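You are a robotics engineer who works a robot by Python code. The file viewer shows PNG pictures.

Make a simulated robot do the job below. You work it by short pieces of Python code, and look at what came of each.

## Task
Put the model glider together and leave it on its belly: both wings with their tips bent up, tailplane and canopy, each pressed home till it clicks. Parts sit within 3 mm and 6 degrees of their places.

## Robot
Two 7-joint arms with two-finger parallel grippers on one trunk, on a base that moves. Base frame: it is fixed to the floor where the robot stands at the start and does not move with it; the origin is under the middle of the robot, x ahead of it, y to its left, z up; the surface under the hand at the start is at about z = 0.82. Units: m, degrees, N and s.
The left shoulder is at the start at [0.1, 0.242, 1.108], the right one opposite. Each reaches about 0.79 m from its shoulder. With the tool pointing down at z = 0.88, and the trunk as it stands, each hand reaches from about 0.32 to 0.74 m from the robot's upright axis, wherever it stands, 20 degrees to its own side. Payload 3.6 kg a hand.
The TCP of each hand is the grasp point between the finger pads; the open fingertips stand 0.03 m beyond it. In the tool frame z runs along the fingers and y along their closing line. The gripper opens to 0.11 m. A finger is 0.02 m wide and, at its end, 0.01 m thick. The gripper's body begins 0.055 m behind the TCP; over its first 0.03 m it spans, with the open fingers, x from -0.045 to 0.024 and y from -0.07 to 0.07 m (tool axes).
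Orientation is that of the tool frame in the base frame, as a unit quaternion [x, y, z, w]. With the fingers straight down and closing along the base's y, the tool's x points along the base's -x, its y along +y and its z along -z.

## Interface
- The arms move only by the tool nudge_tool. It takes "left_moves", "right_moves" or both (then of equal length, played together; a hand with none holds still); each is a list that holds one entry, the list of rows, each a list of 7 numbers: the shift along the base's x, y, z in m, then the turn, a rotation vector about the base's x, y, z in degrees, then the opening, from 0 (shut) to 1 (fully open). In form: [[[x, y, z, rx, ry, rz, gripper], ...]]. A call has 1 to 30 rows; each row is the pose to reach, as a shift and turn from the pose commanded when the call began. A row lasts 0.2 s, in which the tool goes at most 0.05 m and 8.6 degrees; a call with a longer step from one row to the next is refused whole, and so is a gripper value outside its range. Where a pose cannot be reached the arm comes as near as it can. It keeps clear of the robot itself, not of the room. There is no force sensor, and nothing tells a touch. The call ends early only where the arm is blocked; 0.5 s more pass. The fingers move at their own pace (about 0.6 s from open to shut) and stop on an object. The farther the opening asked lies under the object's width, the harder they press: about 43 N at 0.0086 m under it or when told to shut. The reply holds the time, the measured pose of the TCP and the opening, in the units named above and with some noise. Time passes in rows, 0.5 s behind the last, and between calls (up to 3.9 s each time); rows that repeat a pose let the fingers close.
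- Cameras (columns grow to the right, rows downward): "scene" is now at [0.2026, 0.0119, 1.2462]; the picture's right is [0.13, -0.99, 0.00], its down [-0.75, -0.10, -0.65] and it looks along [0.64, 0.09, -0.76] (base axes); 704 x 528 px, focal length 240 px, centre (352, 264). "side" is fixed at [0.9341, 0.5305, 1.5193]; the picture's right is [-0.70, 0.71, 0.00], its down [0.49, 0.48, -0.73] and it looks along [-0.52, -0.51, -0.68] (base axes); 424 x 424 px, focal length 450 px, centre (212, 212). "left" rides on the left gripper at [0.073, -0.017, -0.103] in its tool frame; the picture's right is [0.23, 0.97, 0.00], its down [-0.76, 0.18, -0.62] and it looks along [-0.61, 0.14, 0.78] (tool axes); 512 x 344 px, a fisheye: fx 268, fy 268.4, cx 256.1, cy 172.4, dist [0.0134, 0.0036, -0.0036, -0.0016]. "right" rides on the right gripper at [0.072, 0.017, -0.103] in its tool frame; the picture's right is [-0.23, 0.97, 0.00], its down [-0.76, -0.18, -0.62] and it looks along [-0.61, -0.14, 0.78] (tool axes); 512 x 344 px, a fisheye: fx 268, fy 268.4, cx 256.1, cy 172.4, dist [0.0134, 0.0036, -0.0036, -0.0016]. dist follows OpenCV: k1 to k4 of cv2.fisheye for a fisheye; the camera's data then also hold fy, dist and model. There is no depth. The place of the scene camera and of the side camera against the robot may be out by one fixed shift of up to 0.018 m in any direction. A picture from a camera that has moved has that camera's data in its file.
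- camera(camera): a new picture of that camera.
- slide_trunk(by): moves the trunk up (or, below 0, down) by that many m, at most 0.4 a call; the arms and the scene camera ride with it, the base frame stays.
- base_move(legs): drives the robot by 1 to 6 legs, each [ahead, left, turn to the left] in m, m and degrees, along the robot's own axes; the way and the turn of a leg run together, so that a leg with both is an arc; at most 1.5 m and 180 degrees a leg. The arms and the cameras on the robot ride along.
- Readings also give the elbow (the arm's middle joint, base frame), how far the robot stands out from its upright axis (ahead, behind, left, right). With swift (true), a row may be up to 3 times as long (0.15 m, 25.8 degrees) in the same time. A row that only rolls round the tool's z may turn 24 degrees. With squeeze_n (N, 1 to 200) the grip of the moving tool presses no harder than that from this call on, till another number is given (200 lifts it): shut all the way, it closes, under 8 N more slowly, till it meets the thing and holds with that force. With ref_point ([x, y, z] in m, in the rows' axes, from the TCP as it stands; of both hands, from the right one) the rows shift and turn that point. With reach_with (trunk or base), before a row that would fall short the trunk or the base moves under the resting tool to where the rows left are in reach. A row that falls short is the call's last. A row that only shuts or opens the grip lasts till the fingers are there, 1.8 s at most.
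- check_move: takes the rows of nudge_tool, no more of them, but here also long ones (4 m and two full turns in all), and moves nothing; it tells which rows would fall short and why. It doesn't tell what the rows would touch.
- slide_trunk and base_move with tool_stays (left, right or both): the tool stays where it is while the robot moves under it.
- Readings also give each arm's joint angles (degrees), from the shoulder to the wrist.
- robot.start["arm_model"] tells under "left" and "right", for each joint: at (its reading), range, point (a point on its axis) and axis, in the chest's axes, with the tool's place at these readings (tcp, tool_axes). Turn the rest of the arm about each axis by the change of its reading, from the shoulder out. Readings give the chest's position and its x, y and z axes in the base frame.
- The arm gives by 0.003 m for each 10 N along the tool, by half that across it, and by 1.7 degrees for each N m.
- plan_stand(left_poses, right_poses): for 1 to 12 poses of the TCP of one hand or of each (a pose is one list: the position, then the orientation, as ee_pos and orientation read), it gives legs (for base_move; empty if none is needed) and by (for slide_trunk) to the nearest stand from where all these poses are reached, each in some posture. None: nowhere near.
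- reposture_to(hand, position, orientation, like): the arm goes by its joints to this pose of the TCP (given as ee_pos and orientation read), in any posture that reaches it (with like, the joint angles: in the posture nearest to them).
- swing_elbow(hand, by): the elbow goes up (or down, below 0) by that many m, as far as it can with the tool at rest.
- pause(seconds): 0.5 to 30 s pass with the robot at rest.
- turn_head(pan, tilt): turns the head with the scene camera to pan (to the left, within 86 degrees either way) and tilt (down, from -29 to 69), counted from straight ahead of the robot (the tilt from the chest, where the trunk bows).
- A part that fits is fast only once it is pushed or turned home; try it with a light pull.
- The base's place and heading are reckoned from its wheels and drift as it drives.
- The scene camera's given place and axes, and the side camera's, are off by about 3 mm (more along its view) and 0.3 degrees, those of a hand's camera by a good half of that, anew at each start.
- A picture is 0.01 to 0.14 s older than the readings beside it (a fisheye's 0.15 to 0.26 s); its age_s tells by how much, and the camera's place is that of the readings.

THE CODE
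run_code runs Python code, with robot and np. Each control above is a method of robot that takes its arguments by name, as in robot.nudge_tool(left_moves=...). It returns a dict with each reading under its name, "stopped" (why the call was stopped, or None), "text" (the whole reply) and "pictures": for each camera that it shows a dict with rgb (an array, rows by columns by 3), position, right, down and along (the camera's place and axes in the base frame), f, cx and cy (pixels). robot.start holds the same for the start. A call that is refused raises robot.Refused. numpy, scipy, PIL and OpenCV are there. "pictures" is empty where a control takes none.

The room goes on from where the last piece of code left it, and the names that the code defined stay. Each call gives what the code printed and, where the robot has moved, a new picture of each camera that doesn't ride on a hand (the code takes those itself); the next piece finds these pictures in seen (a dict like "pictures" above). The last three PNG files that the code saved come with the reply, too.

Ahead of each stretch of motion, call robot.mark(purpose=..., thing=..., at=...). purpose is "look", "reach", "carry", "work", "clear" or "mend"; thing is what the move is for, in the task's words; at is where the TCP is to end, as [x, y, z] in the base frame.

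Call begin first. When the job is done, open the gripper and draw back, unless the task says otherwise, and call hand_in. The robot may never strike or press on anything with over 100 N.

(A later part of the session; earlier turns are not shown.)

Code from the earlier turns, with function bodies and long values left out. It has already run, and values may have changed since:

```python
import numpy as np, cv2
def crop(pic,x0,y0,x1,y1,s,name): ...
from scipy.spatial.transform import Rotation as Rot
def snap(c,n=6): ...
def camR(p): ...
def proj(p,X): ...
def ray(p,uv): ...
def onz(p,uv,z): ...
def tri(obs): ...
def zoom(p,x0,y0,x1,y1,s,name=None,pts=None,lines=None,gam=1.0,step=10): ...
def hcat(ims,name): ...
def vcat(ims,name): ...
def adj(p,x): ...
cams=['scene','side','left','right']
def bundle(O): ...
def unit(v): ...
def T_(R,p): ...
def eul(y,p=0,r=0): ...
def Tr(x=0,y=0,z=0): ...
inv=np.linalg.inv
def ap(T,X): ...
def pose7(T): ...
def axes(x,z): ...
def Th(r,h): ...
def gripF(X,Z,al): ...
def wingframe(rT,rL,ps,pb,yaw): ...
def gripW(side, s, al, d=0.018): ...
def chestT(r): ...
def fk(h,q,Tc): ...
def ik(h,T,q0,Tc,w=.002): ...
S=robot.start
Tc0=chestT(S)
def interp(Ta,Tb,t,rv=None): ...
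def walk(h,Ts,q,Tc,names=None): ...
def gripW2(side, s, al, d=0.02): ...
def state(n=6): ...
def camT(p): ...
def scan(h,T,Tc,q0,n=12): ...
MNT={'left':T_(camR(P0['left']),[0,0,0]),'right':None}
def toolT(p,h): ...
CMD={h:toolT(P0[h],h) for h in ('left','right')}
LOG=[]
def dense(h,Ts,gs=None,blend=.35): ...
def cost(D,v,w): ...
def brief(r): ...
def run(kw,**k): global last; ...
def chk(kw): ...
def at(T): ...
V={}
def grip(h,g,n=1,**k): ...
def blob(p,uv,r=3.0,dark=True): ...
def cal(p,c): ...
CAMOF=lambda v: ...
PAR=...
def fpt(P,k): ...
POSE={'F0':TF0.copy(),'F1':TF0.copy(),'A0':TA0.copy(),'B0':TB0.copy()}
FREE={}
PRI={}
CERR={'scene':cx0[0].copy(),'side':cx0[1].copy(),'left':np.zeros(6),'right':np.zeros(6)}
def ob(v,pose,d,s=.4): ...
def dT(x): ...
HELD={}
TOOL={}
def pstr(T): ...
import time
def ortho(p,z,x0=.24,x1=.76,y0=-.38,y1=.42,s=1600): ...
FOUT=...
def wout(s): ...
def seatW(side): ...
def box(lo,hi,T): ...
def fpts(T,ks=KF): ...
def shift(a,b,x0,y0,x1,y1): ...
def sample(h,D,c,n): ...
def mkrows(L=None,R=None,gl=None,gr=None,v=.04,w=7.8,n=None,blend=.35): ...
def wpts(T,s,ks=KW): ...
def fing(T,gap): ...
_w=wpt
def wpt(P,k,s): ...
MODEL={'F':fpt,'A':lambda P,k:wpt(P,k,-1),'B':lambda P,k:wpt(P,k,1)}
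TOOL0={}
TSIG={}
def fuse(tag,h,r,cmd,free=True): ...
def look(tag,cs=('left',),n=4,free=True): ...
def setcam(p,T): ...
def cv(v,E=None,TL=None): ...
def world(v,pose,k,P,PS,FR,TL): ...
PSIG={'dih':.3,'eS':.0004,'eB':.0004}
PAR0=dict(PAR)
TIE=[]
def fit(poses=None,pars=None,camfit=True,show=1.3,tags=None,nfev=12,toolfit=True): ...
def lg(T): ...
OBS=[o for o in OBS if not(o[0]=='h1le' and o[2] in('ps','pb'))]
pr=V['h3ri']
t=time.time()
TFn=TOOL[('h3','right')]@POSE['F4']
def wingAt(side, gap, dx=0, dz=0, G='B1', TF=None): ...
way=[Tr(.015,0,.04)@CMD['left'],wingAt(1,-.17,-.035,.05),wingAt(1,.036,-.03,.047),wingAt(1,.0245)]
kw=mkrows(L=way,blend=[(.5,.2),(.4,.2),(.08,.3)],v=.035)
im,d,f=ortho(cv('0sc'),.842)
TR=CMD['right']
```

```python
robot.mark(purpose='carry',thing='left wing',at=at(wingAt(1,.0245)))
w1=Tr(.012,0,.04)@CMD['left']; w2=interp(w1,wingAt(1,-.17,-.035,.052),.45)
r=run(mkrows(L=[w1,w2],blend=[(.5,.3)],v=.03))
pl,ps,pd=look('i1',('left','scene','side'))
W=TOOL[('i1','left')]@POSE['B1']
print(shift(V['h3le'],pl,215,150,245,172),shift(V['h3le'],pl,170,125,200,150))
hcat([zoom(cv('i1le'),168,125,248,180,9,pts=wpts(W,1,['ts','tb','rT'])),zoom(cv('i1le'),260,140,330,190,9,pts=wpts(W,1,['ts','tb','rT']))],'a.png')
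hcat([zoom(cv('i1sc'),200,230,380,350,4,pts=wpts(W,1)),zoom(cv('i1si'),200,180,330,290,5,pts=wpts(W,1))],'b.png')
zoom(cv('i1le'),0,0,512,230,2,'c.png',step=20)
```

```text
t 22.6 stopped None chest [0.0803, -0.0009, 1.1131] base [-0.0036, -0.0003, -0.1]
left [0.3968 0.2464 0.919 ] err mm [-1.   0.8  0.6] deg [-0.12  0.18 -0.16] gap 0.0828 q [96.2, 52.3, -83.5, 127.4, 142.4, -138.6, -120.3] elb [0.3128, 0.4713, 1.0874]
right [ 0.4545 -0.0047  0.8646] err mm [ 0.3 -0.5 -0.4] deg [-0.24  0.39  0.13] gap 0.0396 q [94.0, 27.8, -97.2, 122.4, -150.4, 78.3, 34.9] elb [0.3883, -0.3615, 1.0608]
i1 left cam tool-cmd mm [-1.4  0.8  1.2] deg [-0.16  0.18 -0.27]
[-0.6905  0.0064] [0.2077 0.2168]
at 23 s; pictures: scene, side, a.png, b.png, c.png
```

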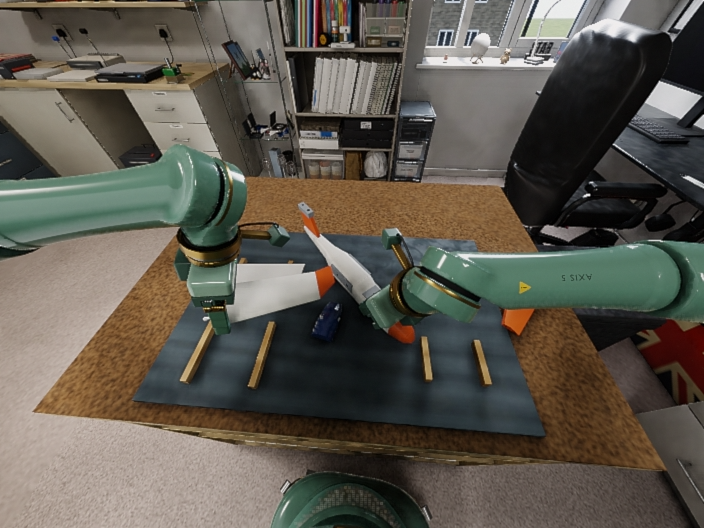

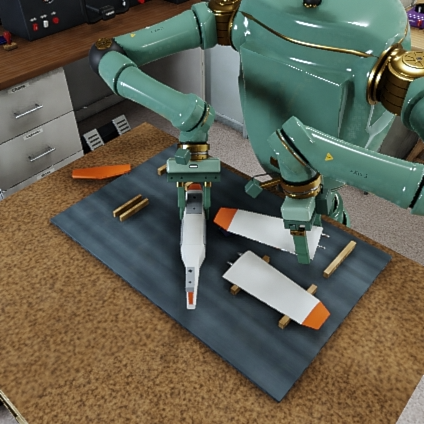

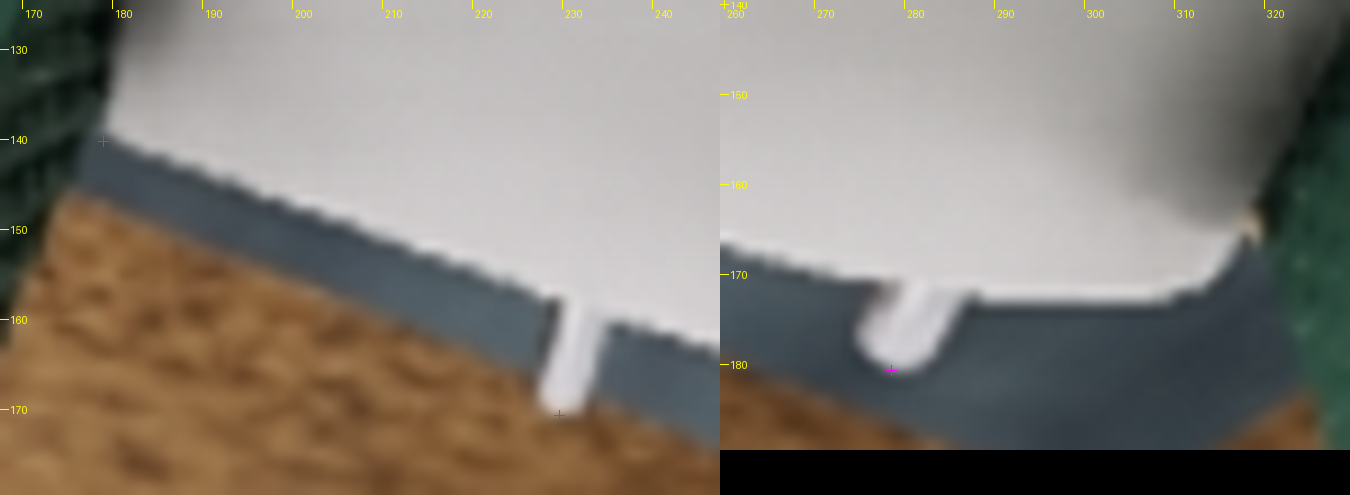

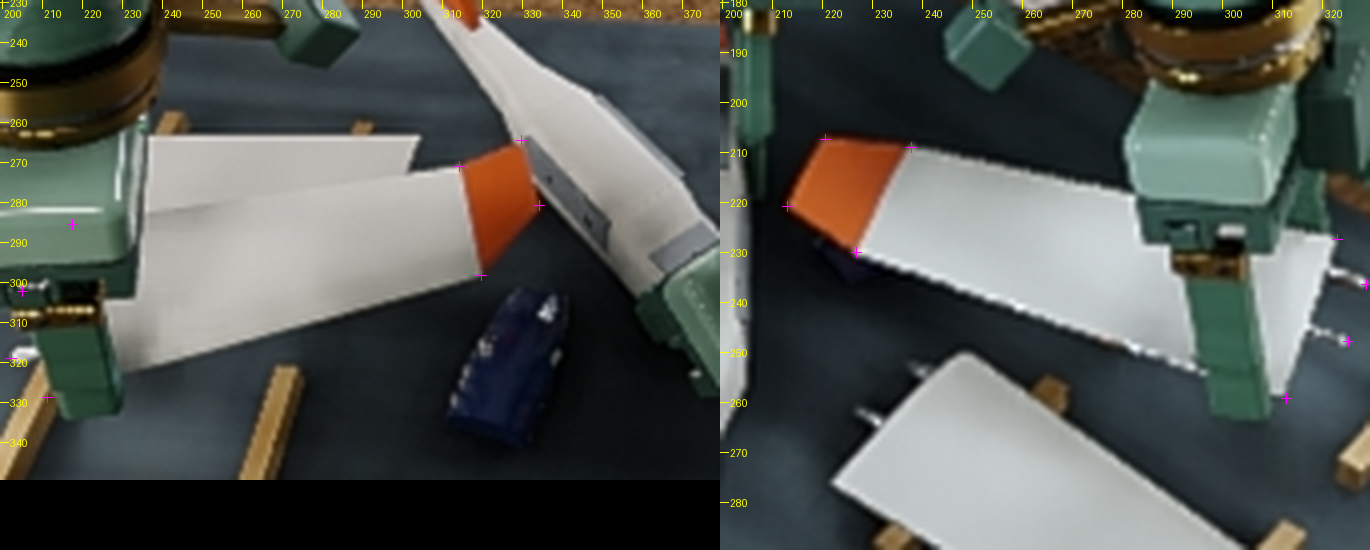

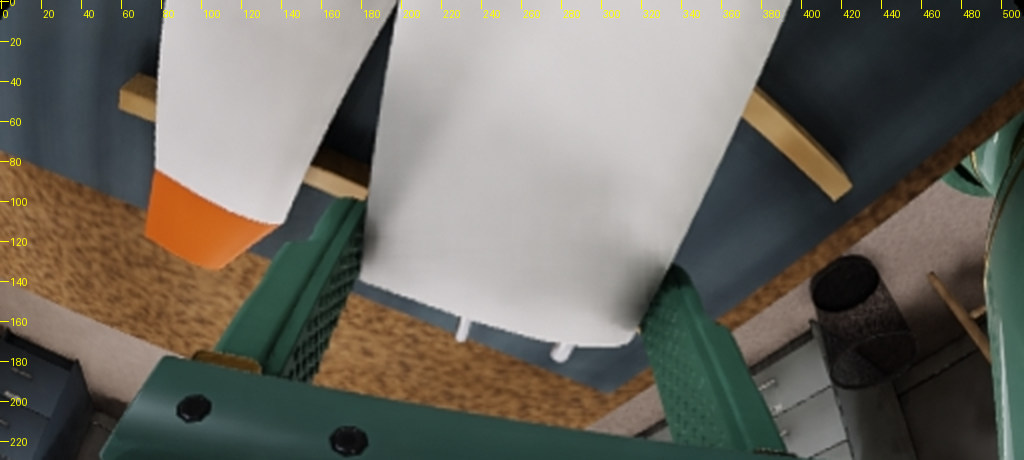

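```python
way=[wingAt(1,-.15,-.035,.05),wingAt(1,.038,-.03,.047),wingAt(1,.0245)]
kw=mkrows(L=way,blend=[(.5,.2),(.08,.3)],v=.03); chk(kw)
r=run(kw)
pl,pr,ps,pd=look('i2',('left','right','scene','side'))
W=TOOL[('i2','left')]@POSE['B1']; Tf=TOOL[('i2','right')]@POSE['F4']
pts=np.vstack([wpts(W,1,['ps','pb','rT','rL']),fpts(Tf,['fLb','fLs','pLRt','pLFt','pLRb','pLFb'])])
zoom(cv('i2le'),160,125,340,225,8,'a.png',pts=pts)
zoom(cv('i2ri'),240,0,380,110,8,'b.png',pts=pts)
hcat([zoom(cv('i2le'),0,0,512,260,1,step=50),zoom(cv('i2ri'),0,0,512,260,1,step=50)],'c.png')
```

```text
rows 14 | every row is in reach
t 25.7 stopped None chest [0.0804, -0.0011, 1.1131] base [-0.0036, -0.0003, -0.1]
left [0.5671 0.0072 0.8799] err mm [-0.1 -1.2 -0.5] deg [0.02 0.12 0.1 ] gap 0.0828 q [94.8, -5.0, -83.6, 48.5, 130.3, -132.7, -123.3] elb [0.405, 0.1874, 1.0732]
right [ 0.4546 -0.0049  0.8646] err mm [ 0.4 -0.7 -0.4] deg [-0.24  0.39  0.13] gap 0.0396 q [94.0, 27.8, -97.2, 122.4, -150.4, 78.3, 34.9] elb [0.3883, -0.3615, 1.0608]
i2 left cam tool-cmd mm [-1.6 -0.7  0.2] deg [ 0.14  0.13 -0.01]
i2 right cam tool-cmd mm [-0.2 -0.5 -0.6] deg [-0.35  0.25  0.22]
at 26 s; pictures: scene, side, a.png, b.png, c.png
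```

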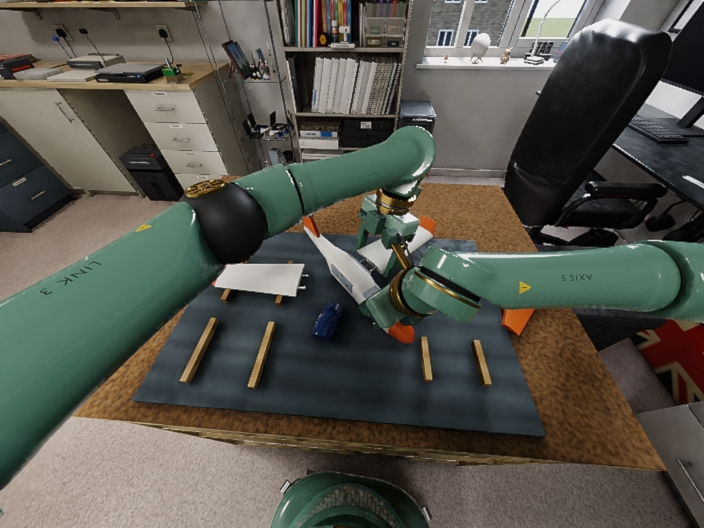

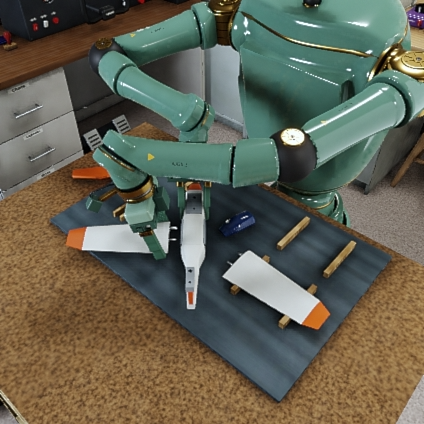

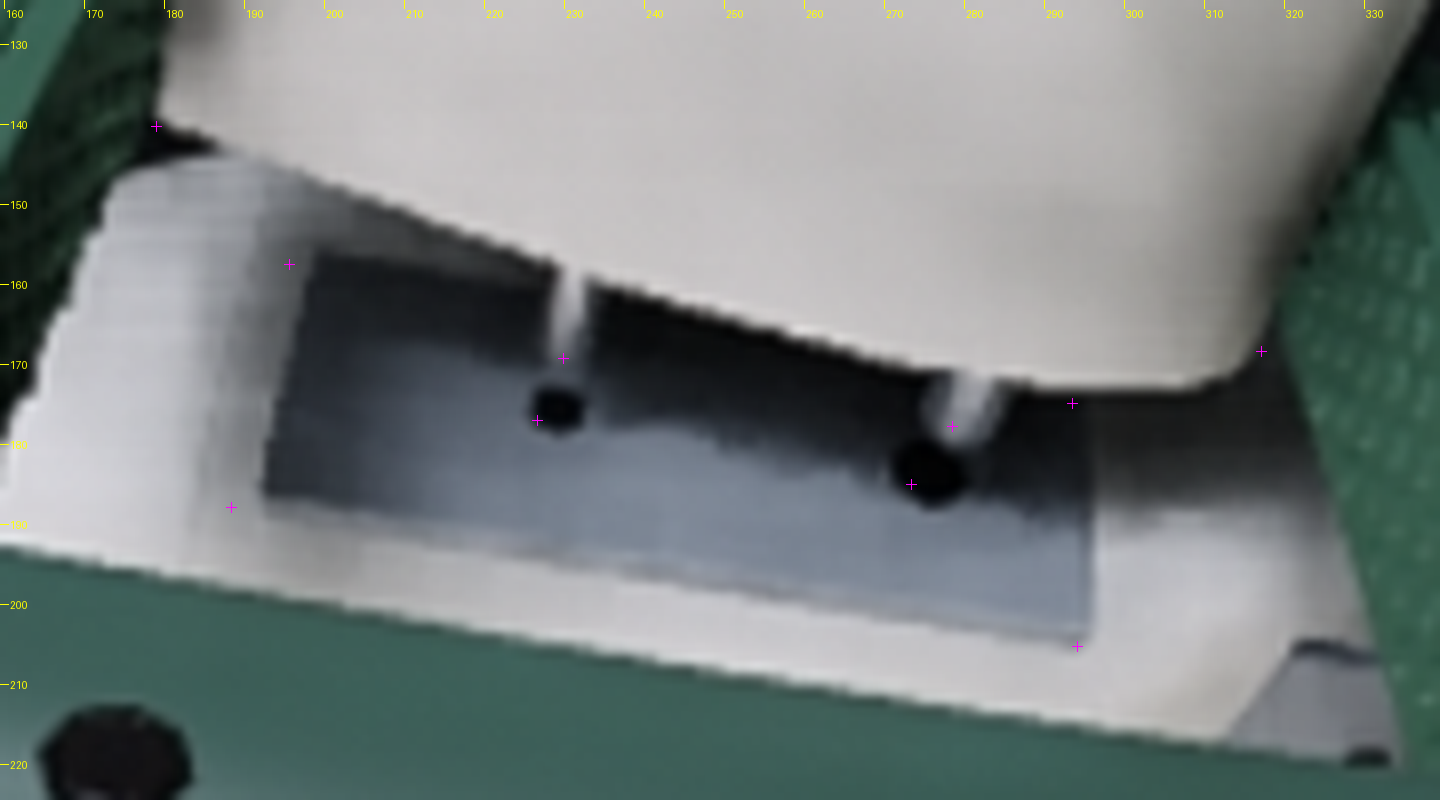

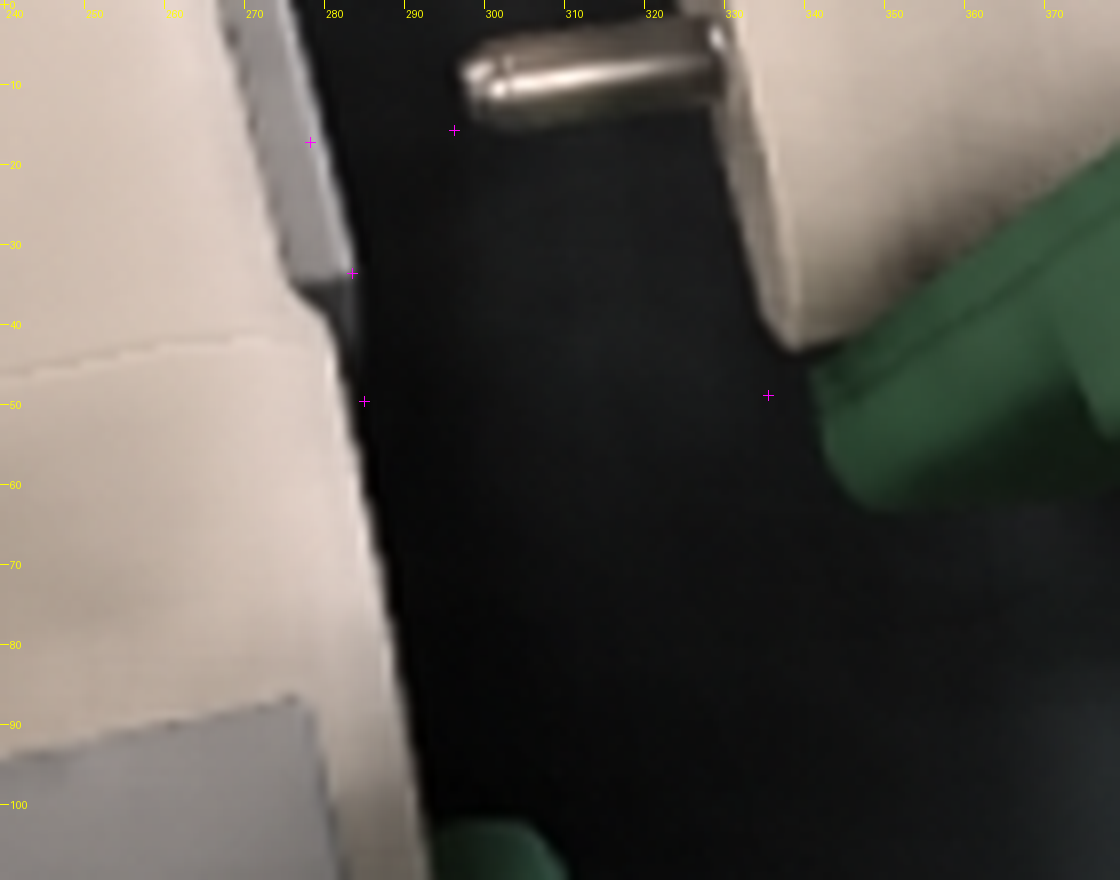

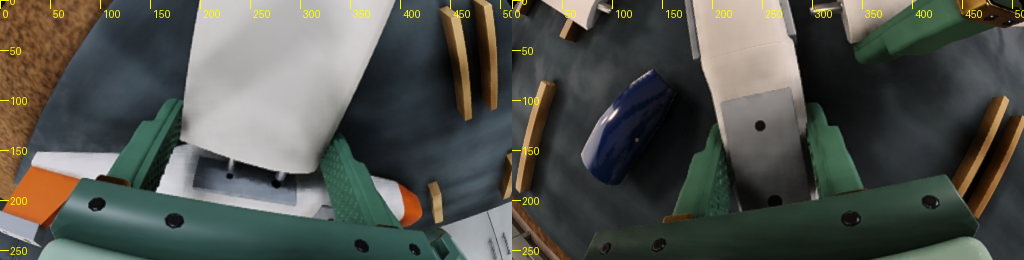

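```python
hcat([zoom(cv('i2ri'),288,0,345,30,14,gam=.5,step=5),zoom(cv('i2si'),160,215,190,255,14,step=5)],'a.png')
hcat([zoom(cv('i2le'),215,152,245,187,20,gam=.6,step=5),zoom(cv('i2le'),262,162,300,197,20,gam=.6,step=5)],'b.png')
```

```text
at 26 s; pictures: a.png, b.png
```

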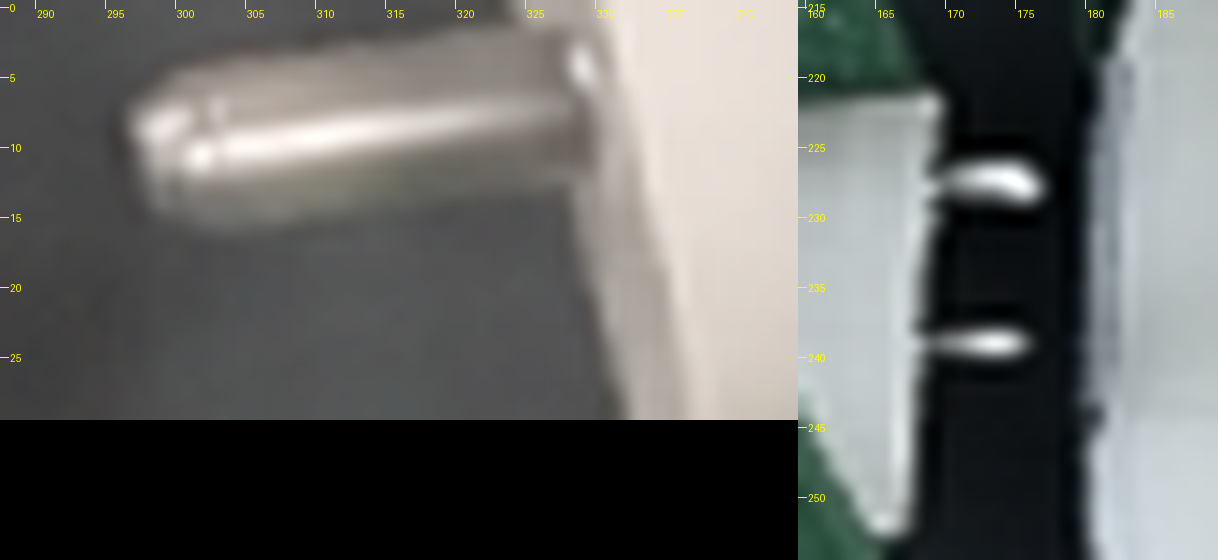

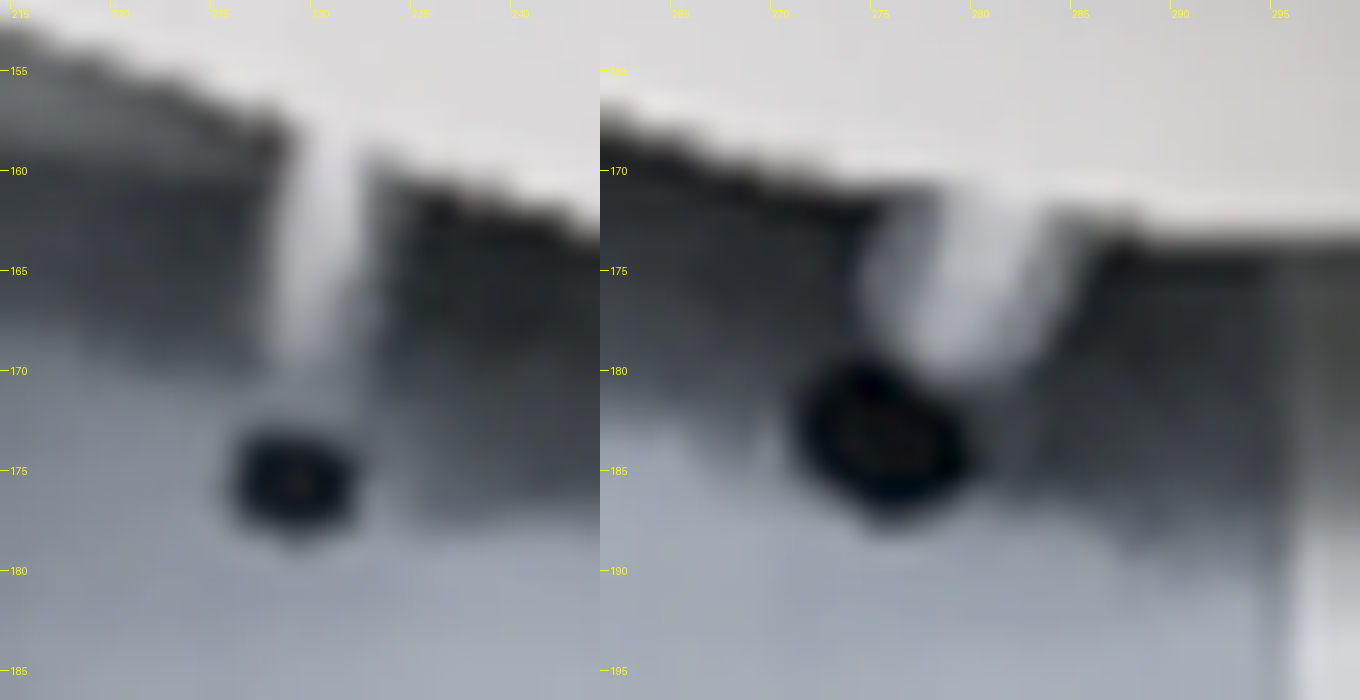

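```python
_w2=wpt
def wpt(P,k,s):
    if k=='cs': return [-P['gS'],-s*(P['gL']-.0019),0]
    if k=='cb': return [P['gS'],-s*(P['gL']-.0028),0]
    return _w2(P,k,s)
MODEL={'F':fpt,'A':lambda P,k:wpt(P,k,-1),'B':lambda P,k:wpt(P,k,1)}
ob('i1le','B1',{'cs':(229.9,167.6),'cb':(279.2,176.3)},.3)
ob('i2le','B1',{'cs':(229.9,167.6),'cb':(279.2,176.3),'rT':(179,139.8)},.3)
ob('i2le','F4',{'fLs':(229.25,175.7),'fLb':(275.6,183.6)},.25)
ob('i2le','F4',{'pLRt':(192.25,186.1),'pLRb':(198.9,156.1),'pLFt':(296,202.9),'cRL':(321,205.75)},.7)
ob('i2ri','B1',{'cb':(302.3,10.1),'qb':(328.8,6.6),'pb':(296.8,10.7)},.35); ob('i2ri','B1',{'rL':(338.3,43.5)},1.2)
ob('i2ri','F4',{'fCs':blob(pr,(247.5,125),7.5)},.2)
ob('i2ri','F4',{'fCb':(262.2,201.3),'cRR':(207.2,101.9),'cRL':(278.2,86.6),'pRFt':(180.4,59),'pLFt':(283.4,33.8)},.5)
ob('i2si','B1',{'pb':(177,227.6),'ps':(176.2,238.9),'rT':(167,252.8)},.6)
pd=V['i2si']; ob('i2si','F4',{'fTb':blob(pd,(189.6,270.2),3),'fTs':blob(pd,(189.3,281.5),2.6)},.25)
print(proj(cv('i2si'),wpts(W,1,['bL','bT','tL','tT'])))
for t_ in TSIG: TSIG[t_]=(.0008,.002)
TIE.append((['B1','F4'],lambda s:[(2*s['P']['gS']-(s['P']['wXb']-s['P']['wXs']))/.0001]))
SD=fit()
def rel(tag,side,Wn,Fn,hw='left',hf='right'):
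    Tf=TOOL[(tag,hf)]@POSE[Fn] if Fn in HELD else POSE[Fn]
    return inv(Tf@seatW(side))@TOOL[(tag,hw)]@POSE[Wn]
print('wing in seat frame',pstr(rel('i2',1,'B1','F4')))
for h in('left','right'): print(h,np.round(lg(inv(TOOL0[('i2',h)])@TOOL[('i2',h)])*1000,1))
zoom(cv('i2si'),55,210,120,265,12,'a.png',pts=wpts(TOOL[('i2','left')]@POSE['B1'],1),step=5)
```

```text
[[ 87.2008 226.2108]
 [ 81.2327 249.2709]
 [ 69.3154 229.4326]
 [ 64.9783 244.5415]]
  off 0le F0 pRRt [-1.3 -0.5]
  off 0ri F0 tFR [1.2 0.9]
  off f2le F0 pRFt [-1.7  0. ]
  off h1le B0 rL [ 1.9 -1.8]
it 6 rms px 0.39
{'scene': ([11.5, -0.9, -4.3], [0.35, 0.02, -0.19]), 'side': ([7.2, -1.8, -2.4], [-0.0, -0.07, -0.05]), 'left': ([0.4, 0.0, -1.8], [-0.0, -0.01, 0.21]), 'right': ([0.3, 1.1, 0.9], [-0.12, 0.11, -0.12])}
cB 35.8±0.2 wXs -83.5±0.3 wXb -51.6±0.2 wW 24.4±0.1 wZ -7.6±0.3 dih 0.8±0.4 pXr -106.3±0.3 pXf -37.3±0.1 pU 13.1±0.2 pD 11.5±0.4 tXb -220.4±0.5 tXs -244.2±0.5 tZ 61.2±0.6 cXr -14.8±0.1 cXf 50.5±0.3 cW 16.8±0.1 tXf -210.2±0.6 tXr -253.9±0.8 tW 7.2±0.5 gS 15.9±0.1 gL 16.1±0.2 rLx 36.4±0.4 rTx -49.1±0.2 rLz -0.7±0.7 rTz -2.4±0.4 bLx 24.6±0.9 bTx -38.0±0.9 bS 171.1±0.5 bLz -1.7±0.8 bTz -3.6±0.8 tLx 3.9±1.0 tTx -35.9±1.0 tS 201.0±0.5 tLz 10.0±0.8 tTz 8.3±0.8 eS 0.9±0.2 eB 2.0±0.2
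A0 [492.8 159.3 846.5] ypr [-176.75   -0.1    -0.  ] sd [0.4 0.4 0.9] [0.1 0.4 0.3]
B0 [332.5 327.1 846.6] ypr [-176.61   -0.36   -0.01] sd [0.5 0.6 0.9] [0.1 0.3 0.3]
B1 [-15.2   6.4  24.3] ypr [  90.22    0.3  -164.98] sd [0.4 0.5 0.8] [0.2 0.4 0.4]
F0 [685.7  77.5 865.7] ypr [-69.76   2.78  -9.72] sd [0.4 0.5 0.9] [0.3 0.2 0.1]
F1 [684.1  77.4 866.7] ypr [-69.52   2.02  -7.56] sd [0.5 0.6 0.9] [0.4 0.2 0.2]
F2 [465.4   5.8 873. ] ypr [-134.95   -0.13   -0.15] sd [0.5 0.5 1. ] [0.4 0.2 0.1]
F3 [464.6   5.8 868.3] ypr [-135.14   -0.13    0.  ] sd [0.4 0.4 0.9] [0.2 0.1 0.1]
F4 [14.7  0.2  4.9] ypr [-179.6    30.82 -179.82] sd [0.4 0.4 0.9] [0.3 0.2 0.1]
wing in seat frame [-0.8 25.7  2.3] ypr [-0.44 -0.48 -0.04]
left [-0.  -0.5 -1.  -0.2 -0.3  0.2]
right [-1.1 -0.6  0.3  0.3  0.2 -0.1]
at 26 s; pictures: a.png
```

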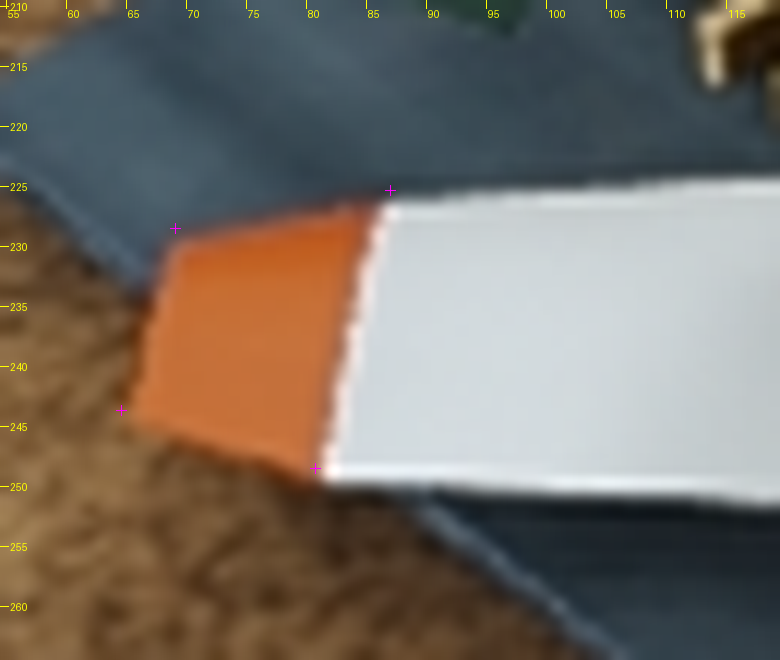

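```python
ob('i2si','B1',{'bL':(86.4,226),'bT':(81,250),'tL':(69,229.7),'tT':(65.3,244.6)},.5)
SD=fit(show=2,pars=['wXs','wXb','wW','wZ','gS','gL'])
E=rel('i2',1,'B1','F4'); print('wing in seat frame',pstr(E))
def toward(tag,side,Wn,Fn,gap,hw='left',hf='right',extra=np.eye(4)):
    """commanded pose that brings the part from where it was seen to `gap` off its seat"""
    Tf=TOOL[(tag,hf)]@POSE[Fn] if Fn in HELD else POSE[Fn]
    want=Tf@seatW(side)@Tr(0,side*gap,0)@extra; now=TOOL[(tag,hw)]@POSE[Wn]
    return want@inv(now)@CMD[hw]
Tg=toward('i2',1,'B1','F4',.0176)
robot.mark(purpose='work',thing='left wing',at=at(toward('i2',1,'B1','F4',0)))
r=run(mkrows(L=[Tg],v=.005))
pl,pr=look('i3',('left','right'))
def views(tag,side,Wn,Fn,lbox,rbox,s=10,gam=.6):
    W=TOOL[(tag,'left')]@POSE[Wn]; Tf=TOOL[(tag,'right')]@POSE[Fn]; L='L' if side>0 else 'R'
    pts=np.vstack([wpts(W,side,['cs','cb','qb','rT']),fpts(Tf,['f'+L+'b','f'+L+'s','p'+L+'Rt','p'+L+'Ft'])])
    zoom(cv(tag+'le'),*lbox,s,'a.png',pts=pts,gam=gam,step=5); zoom(cv(tag+'ri'),*rbox,14,'b.png',pts=pts,gam=gam,step=5)
views('i3',1,'B1','F4',(175,135,310,215),(260,0,345,55))
```

```text
off h1le B0 rL [ 1.8 -1.7]
it 3 rms px 0.39
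{'scene': ([11.5, -0.9, -4.2], [0.34, 0.02, -0.19]), 'side': ([7.1, -1.7, -2.3], [-0.02, -0.08, -0.06]), 'left': ([0.4, 0.0, -1.8], [-0.01, -0.02, 0.2]), 'right': ([0.3, 1.0, 0.9], [-0.12, 0.11, -0.13])}
wXs -83.5±0.1 wXb -51.6±0.1 wW 24.4±0.1 wZ -7.7±0.2 gS 15.9±0.1 gL 16.1±0.2
A0 [492.8 159.3 846.5] ypr [-176.75   -0.09    0.  ] sd [0.4 0.4 0.8] [0.1 0.4 0.1]
B0 [332.5 327.1 846.6] ypr [-176.6    -0.48   -0.03] sd [0.4 0.4 0.8] [0.1 0.3 0.1]
B1 [-15.2   6.3  24.4] ypr [  89.85    0.68 -165.09] sd [0.3 0.4 0.8] [0.2 0.3 0.3]
F0 [685.6  77.5 865.8] ypr [-69.77   2.77  -9.73] sd [0.4 0.4 0.8] [0.3 0.1 0.1]
F1 [684.1  77.4 866.8] ypr [-69.52   2.01  -7.57] sd [0.4 0.5 0.9] [0.4 0.2 0.1]
F2 [465.5   5.8 872.9] ypr [-134.94   -0.12   -0.15] sd [0.4 0.4 0.9] [0.4 0.2 0.1]
F3 [464.6   5.8 868.3] ypr [-135.14   -0.13    0.  ] sd [0.3 0.4 0.8] [0.2 0.1 0.1]
F4 [14.7  0.2  4.9] ypr [-179.61   30.81 -179.83] sd [0.4 0.4 0.8] [0.3 0.2 0.1]
wing in seat frame [-0.9 25.6  2.2] ypr [ 0.02 -0.76 -0.19]
t 26.6 stopped None chest [0.0804, -0.0011, 1.1131] base [-0.0036, -0.0003, -0.1]
left [0.5608 0.0134 0.8785] err mm [0.1 0.1 0.1] deg [-0.36  0.27  0.11] gap 0.0828 q [94.6, -2.4, -84.1, 53.7, 130.6, -132.3, -121.0] elb [0.409, 0.2014, 1.0663]
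right [ 0.4546 -0.0048  0.8646] err mm [ 0.4 -0.6 -0.4] deg [-0.24  0.39  0.13] gap 0.0396 q [94.0, 27.8, -97.2, 122.4, -150.4, 78.3, 35.0] elb [0.3883, -0.3615, 1.0608]
i3 left cam tool-cmd mm [ 0.3 -0.1 -0.5] deg [-0.3   0.3  -0.01]
i3 right cam tool-cmd mm [-0.2 -0.5 -0.6] deg [-0.35  0.24  0.21]
at 27 s; pictures: scene, side, a.png, b.png
```

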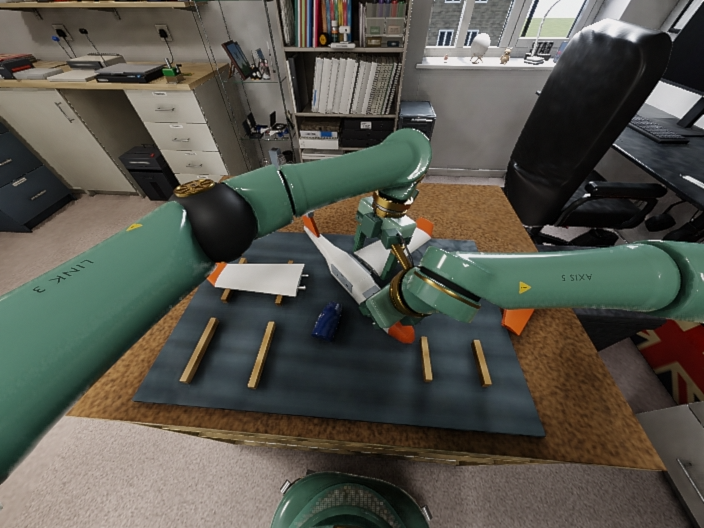

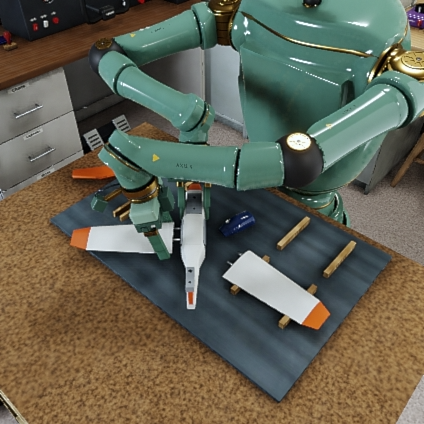

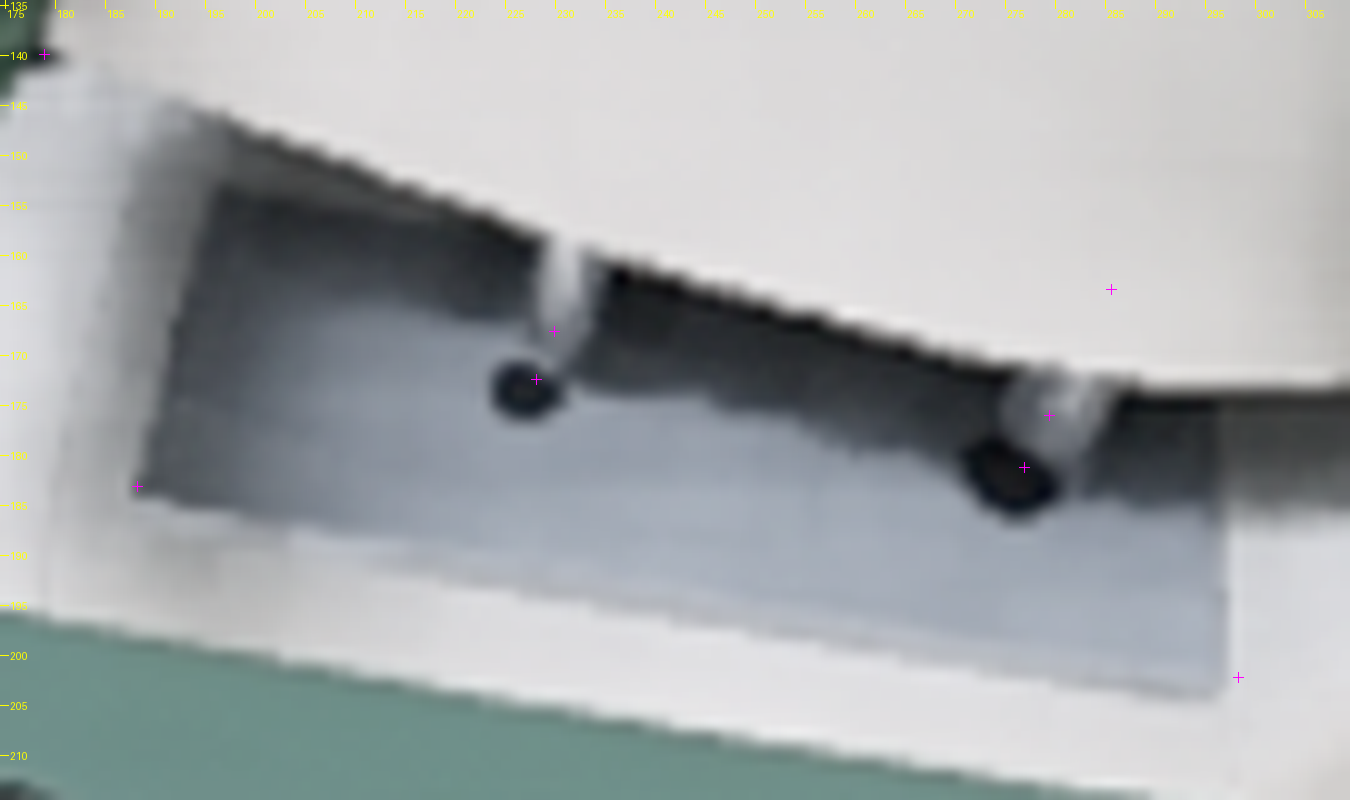

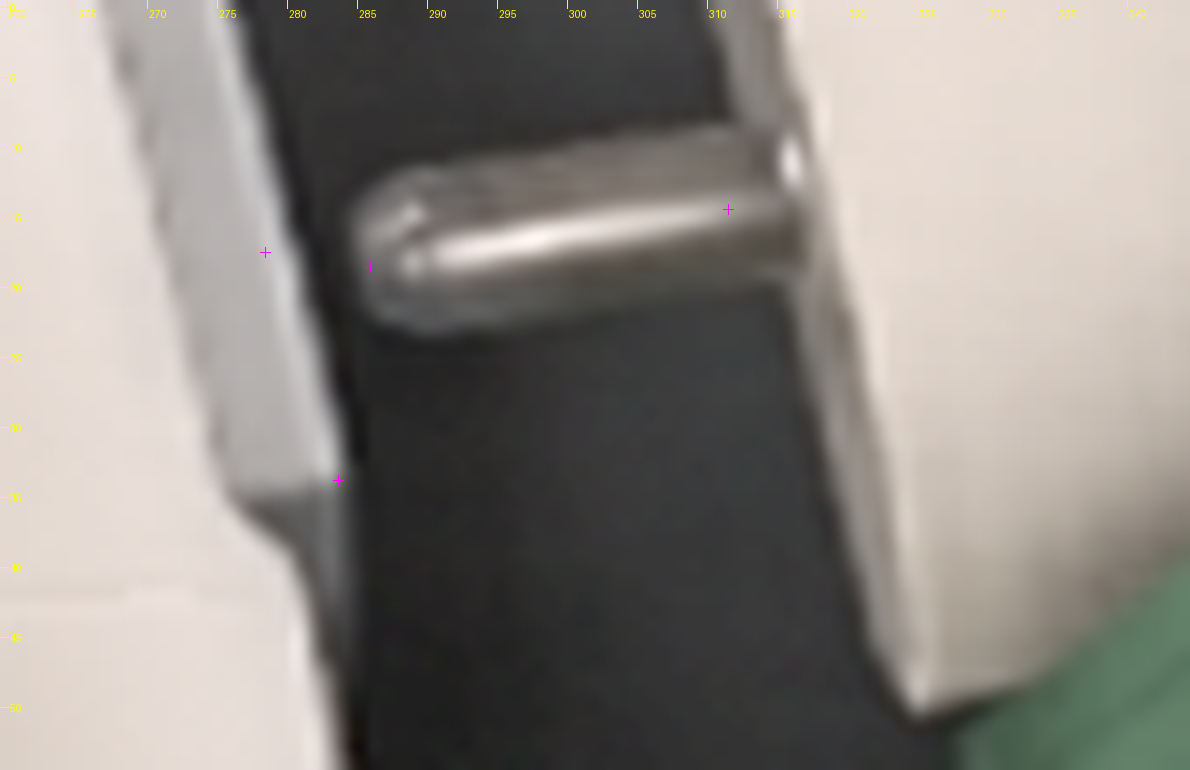

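```python
def fR(tag,Fn='F4'):
    ob(tag+'ri',Fn,{'fCs':blob(V[tag+'ri'],(247.5,125),7.5)},.2)
    ob(tag+'ri',Fn,{'fCb':(262.2,201.3),'cRR':(207.2,101.9),'cRL':(278.2,86.6),'pRFt':(180.4,59),'pLFt':(283.4,33.8)},.5)
print(shift(V['h3ri'],V['i3ri'],200,70,290,150))
fR('i3'); 
for h in('left','right'): TSIG[('i3',h)]=(.0008,.002)
ob('i3le','B1',{'cs':(229.9,167.6),'cb':(279.2,176.3),'rT':(179,139.8)},.3)
ob('i3le','F4',{'fLs':(227.1,173.5)},.25); ob('i3le','F4',{'fLb':(275.6,182.3)},.35)
ob('i3le','F4',{'pLRt':(187.6,183.8),'pLRb':(196.5,153),'pLFt':(297.1,203)},.7)
ob('i3ri','B1',{'cb':(290.2,17.4),'qb':(316.4,13.8),'pb':(284.5,18.1)},.35); ob('i3ri','B1',{'rL':(325.2,50.8)},1.2)
SD=fit(show=1.0,pars=['wXs','wXb','wW','wZ','gS','gL','dih','pU','pD','pXr','pXf'])
for t_ in('i2','i3'): print(t_,'wing in seat frame',pstr(rel(t_,1,'B1','F4')))
```

```text
[-0.6465 -0.5384]
  off 0le F0 pRRb [ 1.  -0.2]
  off 0le F0 pRRt [-1.3 -0.5]
  off 0le F0 pRFb [1.1 0.3]
  off 0ri F0 tFR [1.2 0.9]
  off 0si F0 pLRt [-0.4  1.2]
  off 0sc B0 tL [-0.1 -1.1]
  off 0si B0 rT [ 0.1 -1. ]
  off 0sc None TfL [-1.1 -0. ]
  off f2le F0 pRFt [-1.7  0. ]
  off g1sc F2 cRL [ 1.1 -0.6]
  off h1le B0 rL [ 1.8 -1.8]
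it 4 rms px 0.38
{'scene': ([11.4, -0.9, -4.2], [0.34, 0.0, -0.17]), 'side': ([6.9, -1.4, -2.2], [-0.03, -0.09, -0.05]), 'left': ([0.4, 0.0, -2.1], [-0.01, -0.02, 0.18]), 'right': ([0.1, 1.0, 0.9], [-0.14, 0.14, -0.14])}
wXs -83.6±0.2 wXb -51.7±0.2 wW 24.4±0.1 wZ -7.6±0.2 gS 15.9±0.1 gL 16.2±0.1 dih 0.8±0.4 pU 13.0±0.2 pD 11.6±0.3 pXr -106.3±0.2 pXf -37.3±0.1
A0 [492.7 159.3 846.6] ypr [-176.74   -0.09    0.  ] sd [0.4 0.4 0.8] [0.1 0.4 0.1]
B0 [332.4 327.1 846.7] ypr [-176.59   -0.46   -0.04] sd [0.4 0.4 0.8] [0.1 0.3 0.1]
B1 [-15.    6.3  24.1] ypr [  89.93    0.65 -165.13] sd [0.3 0.4 0.8] [0.2 0.3 0.3]
F0 [685.6  77.5 865.9] ypr [-69.75   2.76  -9.73] sd [0.4 0.4 0.8] [0.3 0.1 0.1]
F1 [684.1  77.5 866.9] ypr [-69.51   1.99  -7.55] sd [0.4 0.5 0.9] [0.4 0.2 0.1]
F2 [465.5   5.8 873. ] ypr [-134.93   -0.11   -0.14] sd [0.4 0.4 0.9] [0.4 0.2 0.1]
F3 [464.6   5.8 868.4] ypr [-135.13   -0.13    0.01] sd [0.3 0.4 0.8] [0.2 0.1 0.1]
F4 [14.8  0.   4.9] ypr [-179.63   30.81 -179.82] sd [0.4 0.4 0.8] [0.3 0.2 0.1]
i2 wing in seat frame [-0.8 25.7  2.1] ypr [-0.08 -0.75 -0.27]
i3 wing in seat frame [ 0.9 19.2 -1. ] ypr [-0.12 -0.17  0.08]
at 27 s; pictures: none, as the robot has not moved
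```

```python
T1=toward('i3',1,'B1','F4',.0165); T2=toward('i3',1,'B1','F4',.008)
r=run(mkrows(L=[T1,T2],v=.003,blend=.2))
pl,pr=look('i4',('left','right'),free=False)
views('i4',1,'B1','F4',(175,135,310,215),(260,0,345,55))
print(blob(pr,(247.5,125),7.5),blob(V['i3ri'],(247.5,125),7.5),blob(V['h3ri'],(247.5,125),7.5))
```

```text
t 28.0 stopped None chest [0.0801, -0.0011, 1.1132] base [-0.0036, -0.0003, -0.1]
left [0.5538 0.0224 0.8792] err mm [ 0.4  0.6 -0.2] deg [ 0.07 -0.04  0.02] gap 0.0828 q [94.8, 0.4, -85.0, 58.8, 131.9, -132.5, -118.2] elb [0.4058, 0.2138, 1.0683]
right [ 0.4539 -0.0044  0.8645] err mm [-0.3 -0.2 -0.5] deg [-0.21  0.25  0.27] gap 0.0396 q [93.9, 27.8, -97.1, 122.4, -150.2, 78.0, 34.7] elb [0.3883, -0.3615, 1.0608]
i4 left cam tool-cmd mm [ 1.  -0.   1.6] deg [ 0.15  0.07 -0.1 ]
i4 right cam tool-cmd mm [-1.2  0.4 -0.1] deg [-0.18  0.25  0.56]
[247.7736 125.4105] [247.7706 125.487 ] [247.7393 125.3881]
at 28 s; pictures: scene, side, a.png, b.png
```

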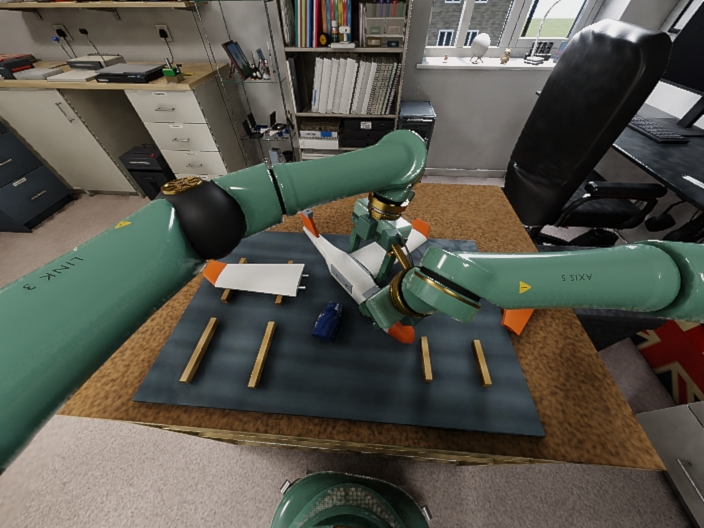

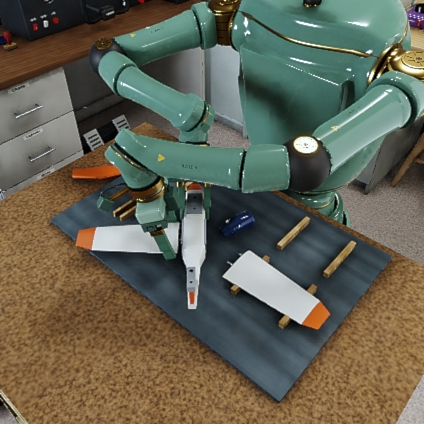

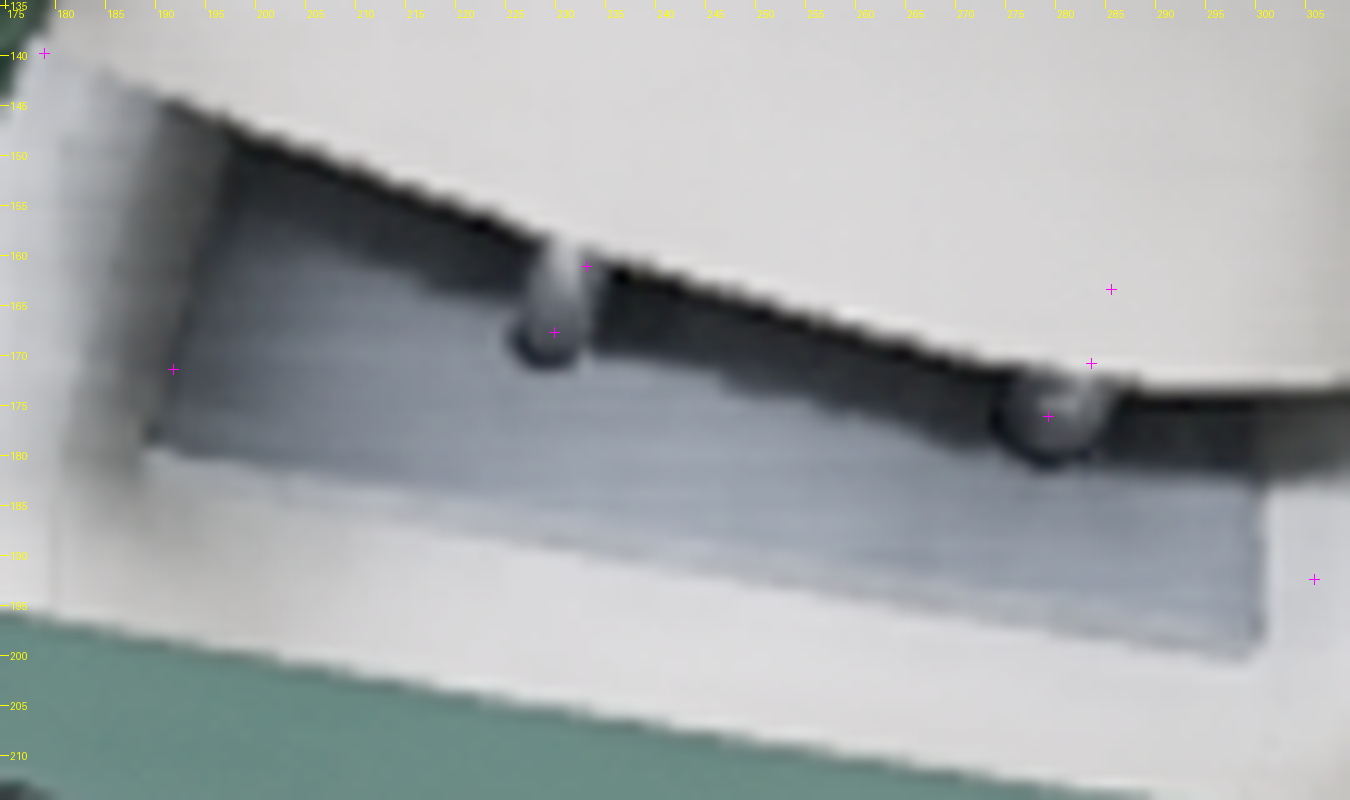

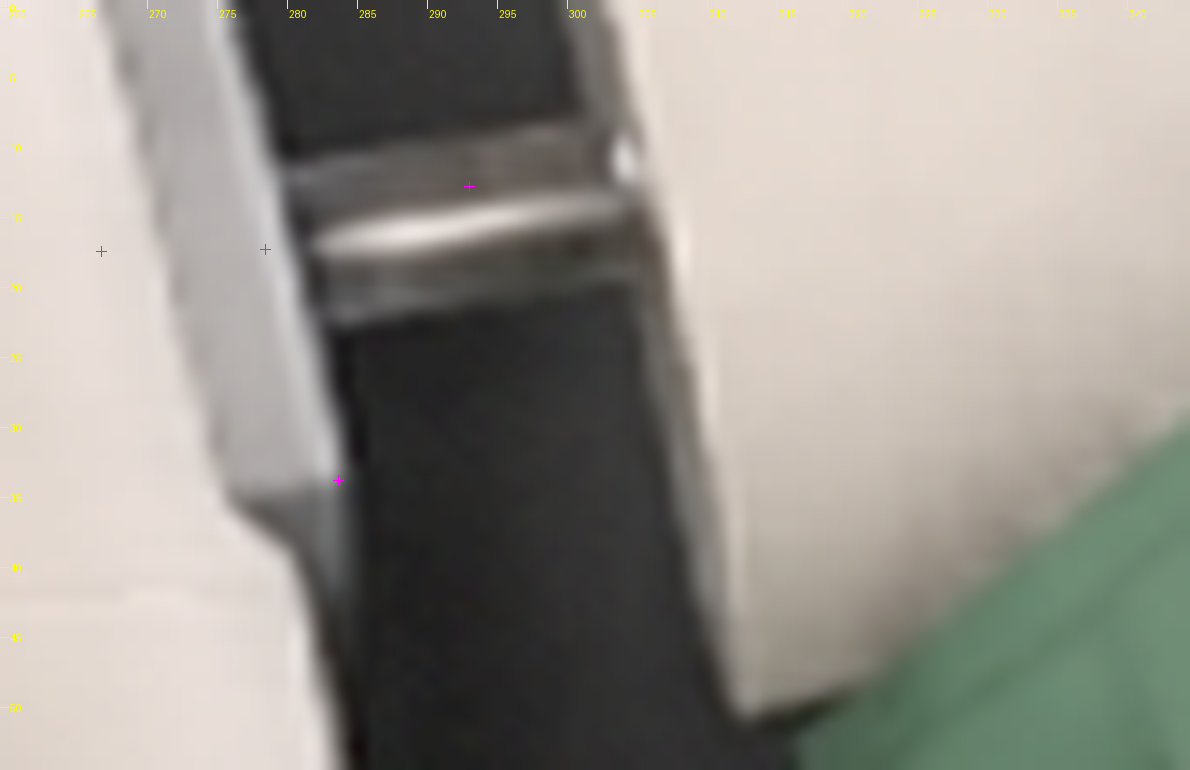

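```python
pd,ps=look('i4',('side','scene'))
for uv in [(189.6,270.2),(189.3,281.5)]: print(blob(V['i2si'],uv,3),blob(pd,np.array(uv)+[.8,0],3))
print('R cam canopy',shift(V['i3ri'],pr,60,60,165,190),'rails',shift(V['i3ri'],pr,425,90,505,200))
print('L cam rails',shift(V['i3le'],pl,435,0,505,125))
vcat([hcat([zoom(V['i3le'],0,0,512,260,1,step=50),zoom(V['i3ri'],0,0,512,260,1,step=50)],'a.png'),hcat([zoom(pl,0,0,512,260,1,step=50),zoom(pr,0,0,512,260,1,step=50)],'a.png')],'a.png')
hcat([zoom(V['i2si'],60,180,220,320,4),zoom(pd,60,180,220,320,4)],'b.png')
print(last['text'])
```

```text
[189.7723 270.4182] [190.8221 270.2393]
[189.357  281.6417] [190.6178 281.5904]
R cam canopy [ 3.6068 -4.9324] rails [4.0393 4.6964]
Traceback (most recent call last):
  File "code41", line 5, in <module>
    print('L cam rails',shift(V['i3le'],pl,435,0,505,125))
                        ~~~~~^^^^^^^^^^^^^^^^^^^^^^^^^^^^
  File "code26", line 7, in shift
    w=np.eye(2,3,dtype=np.float32); cv2.findTransformECC(A,B,w,cv2.MOTION_TRANSLATION); return w[:,2]
                                    ~~~~~~~~~~~~~~~~~~~~^^^^^^^^^^^^^^^^^^^^^^^^^^^^^^
cv2.error: OpenCV(4.12.0) /io/opencv/modules/video/src/ecc.cpp:589: error: (-7:Iterations do not converge) The algorithm stopped before its convergence. The correlation is going to be minimized. Images may be uncorrelated or non-overlapped in function 'findTransformECC'
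at 28 s; pictures: none, as the robot has not moved
```

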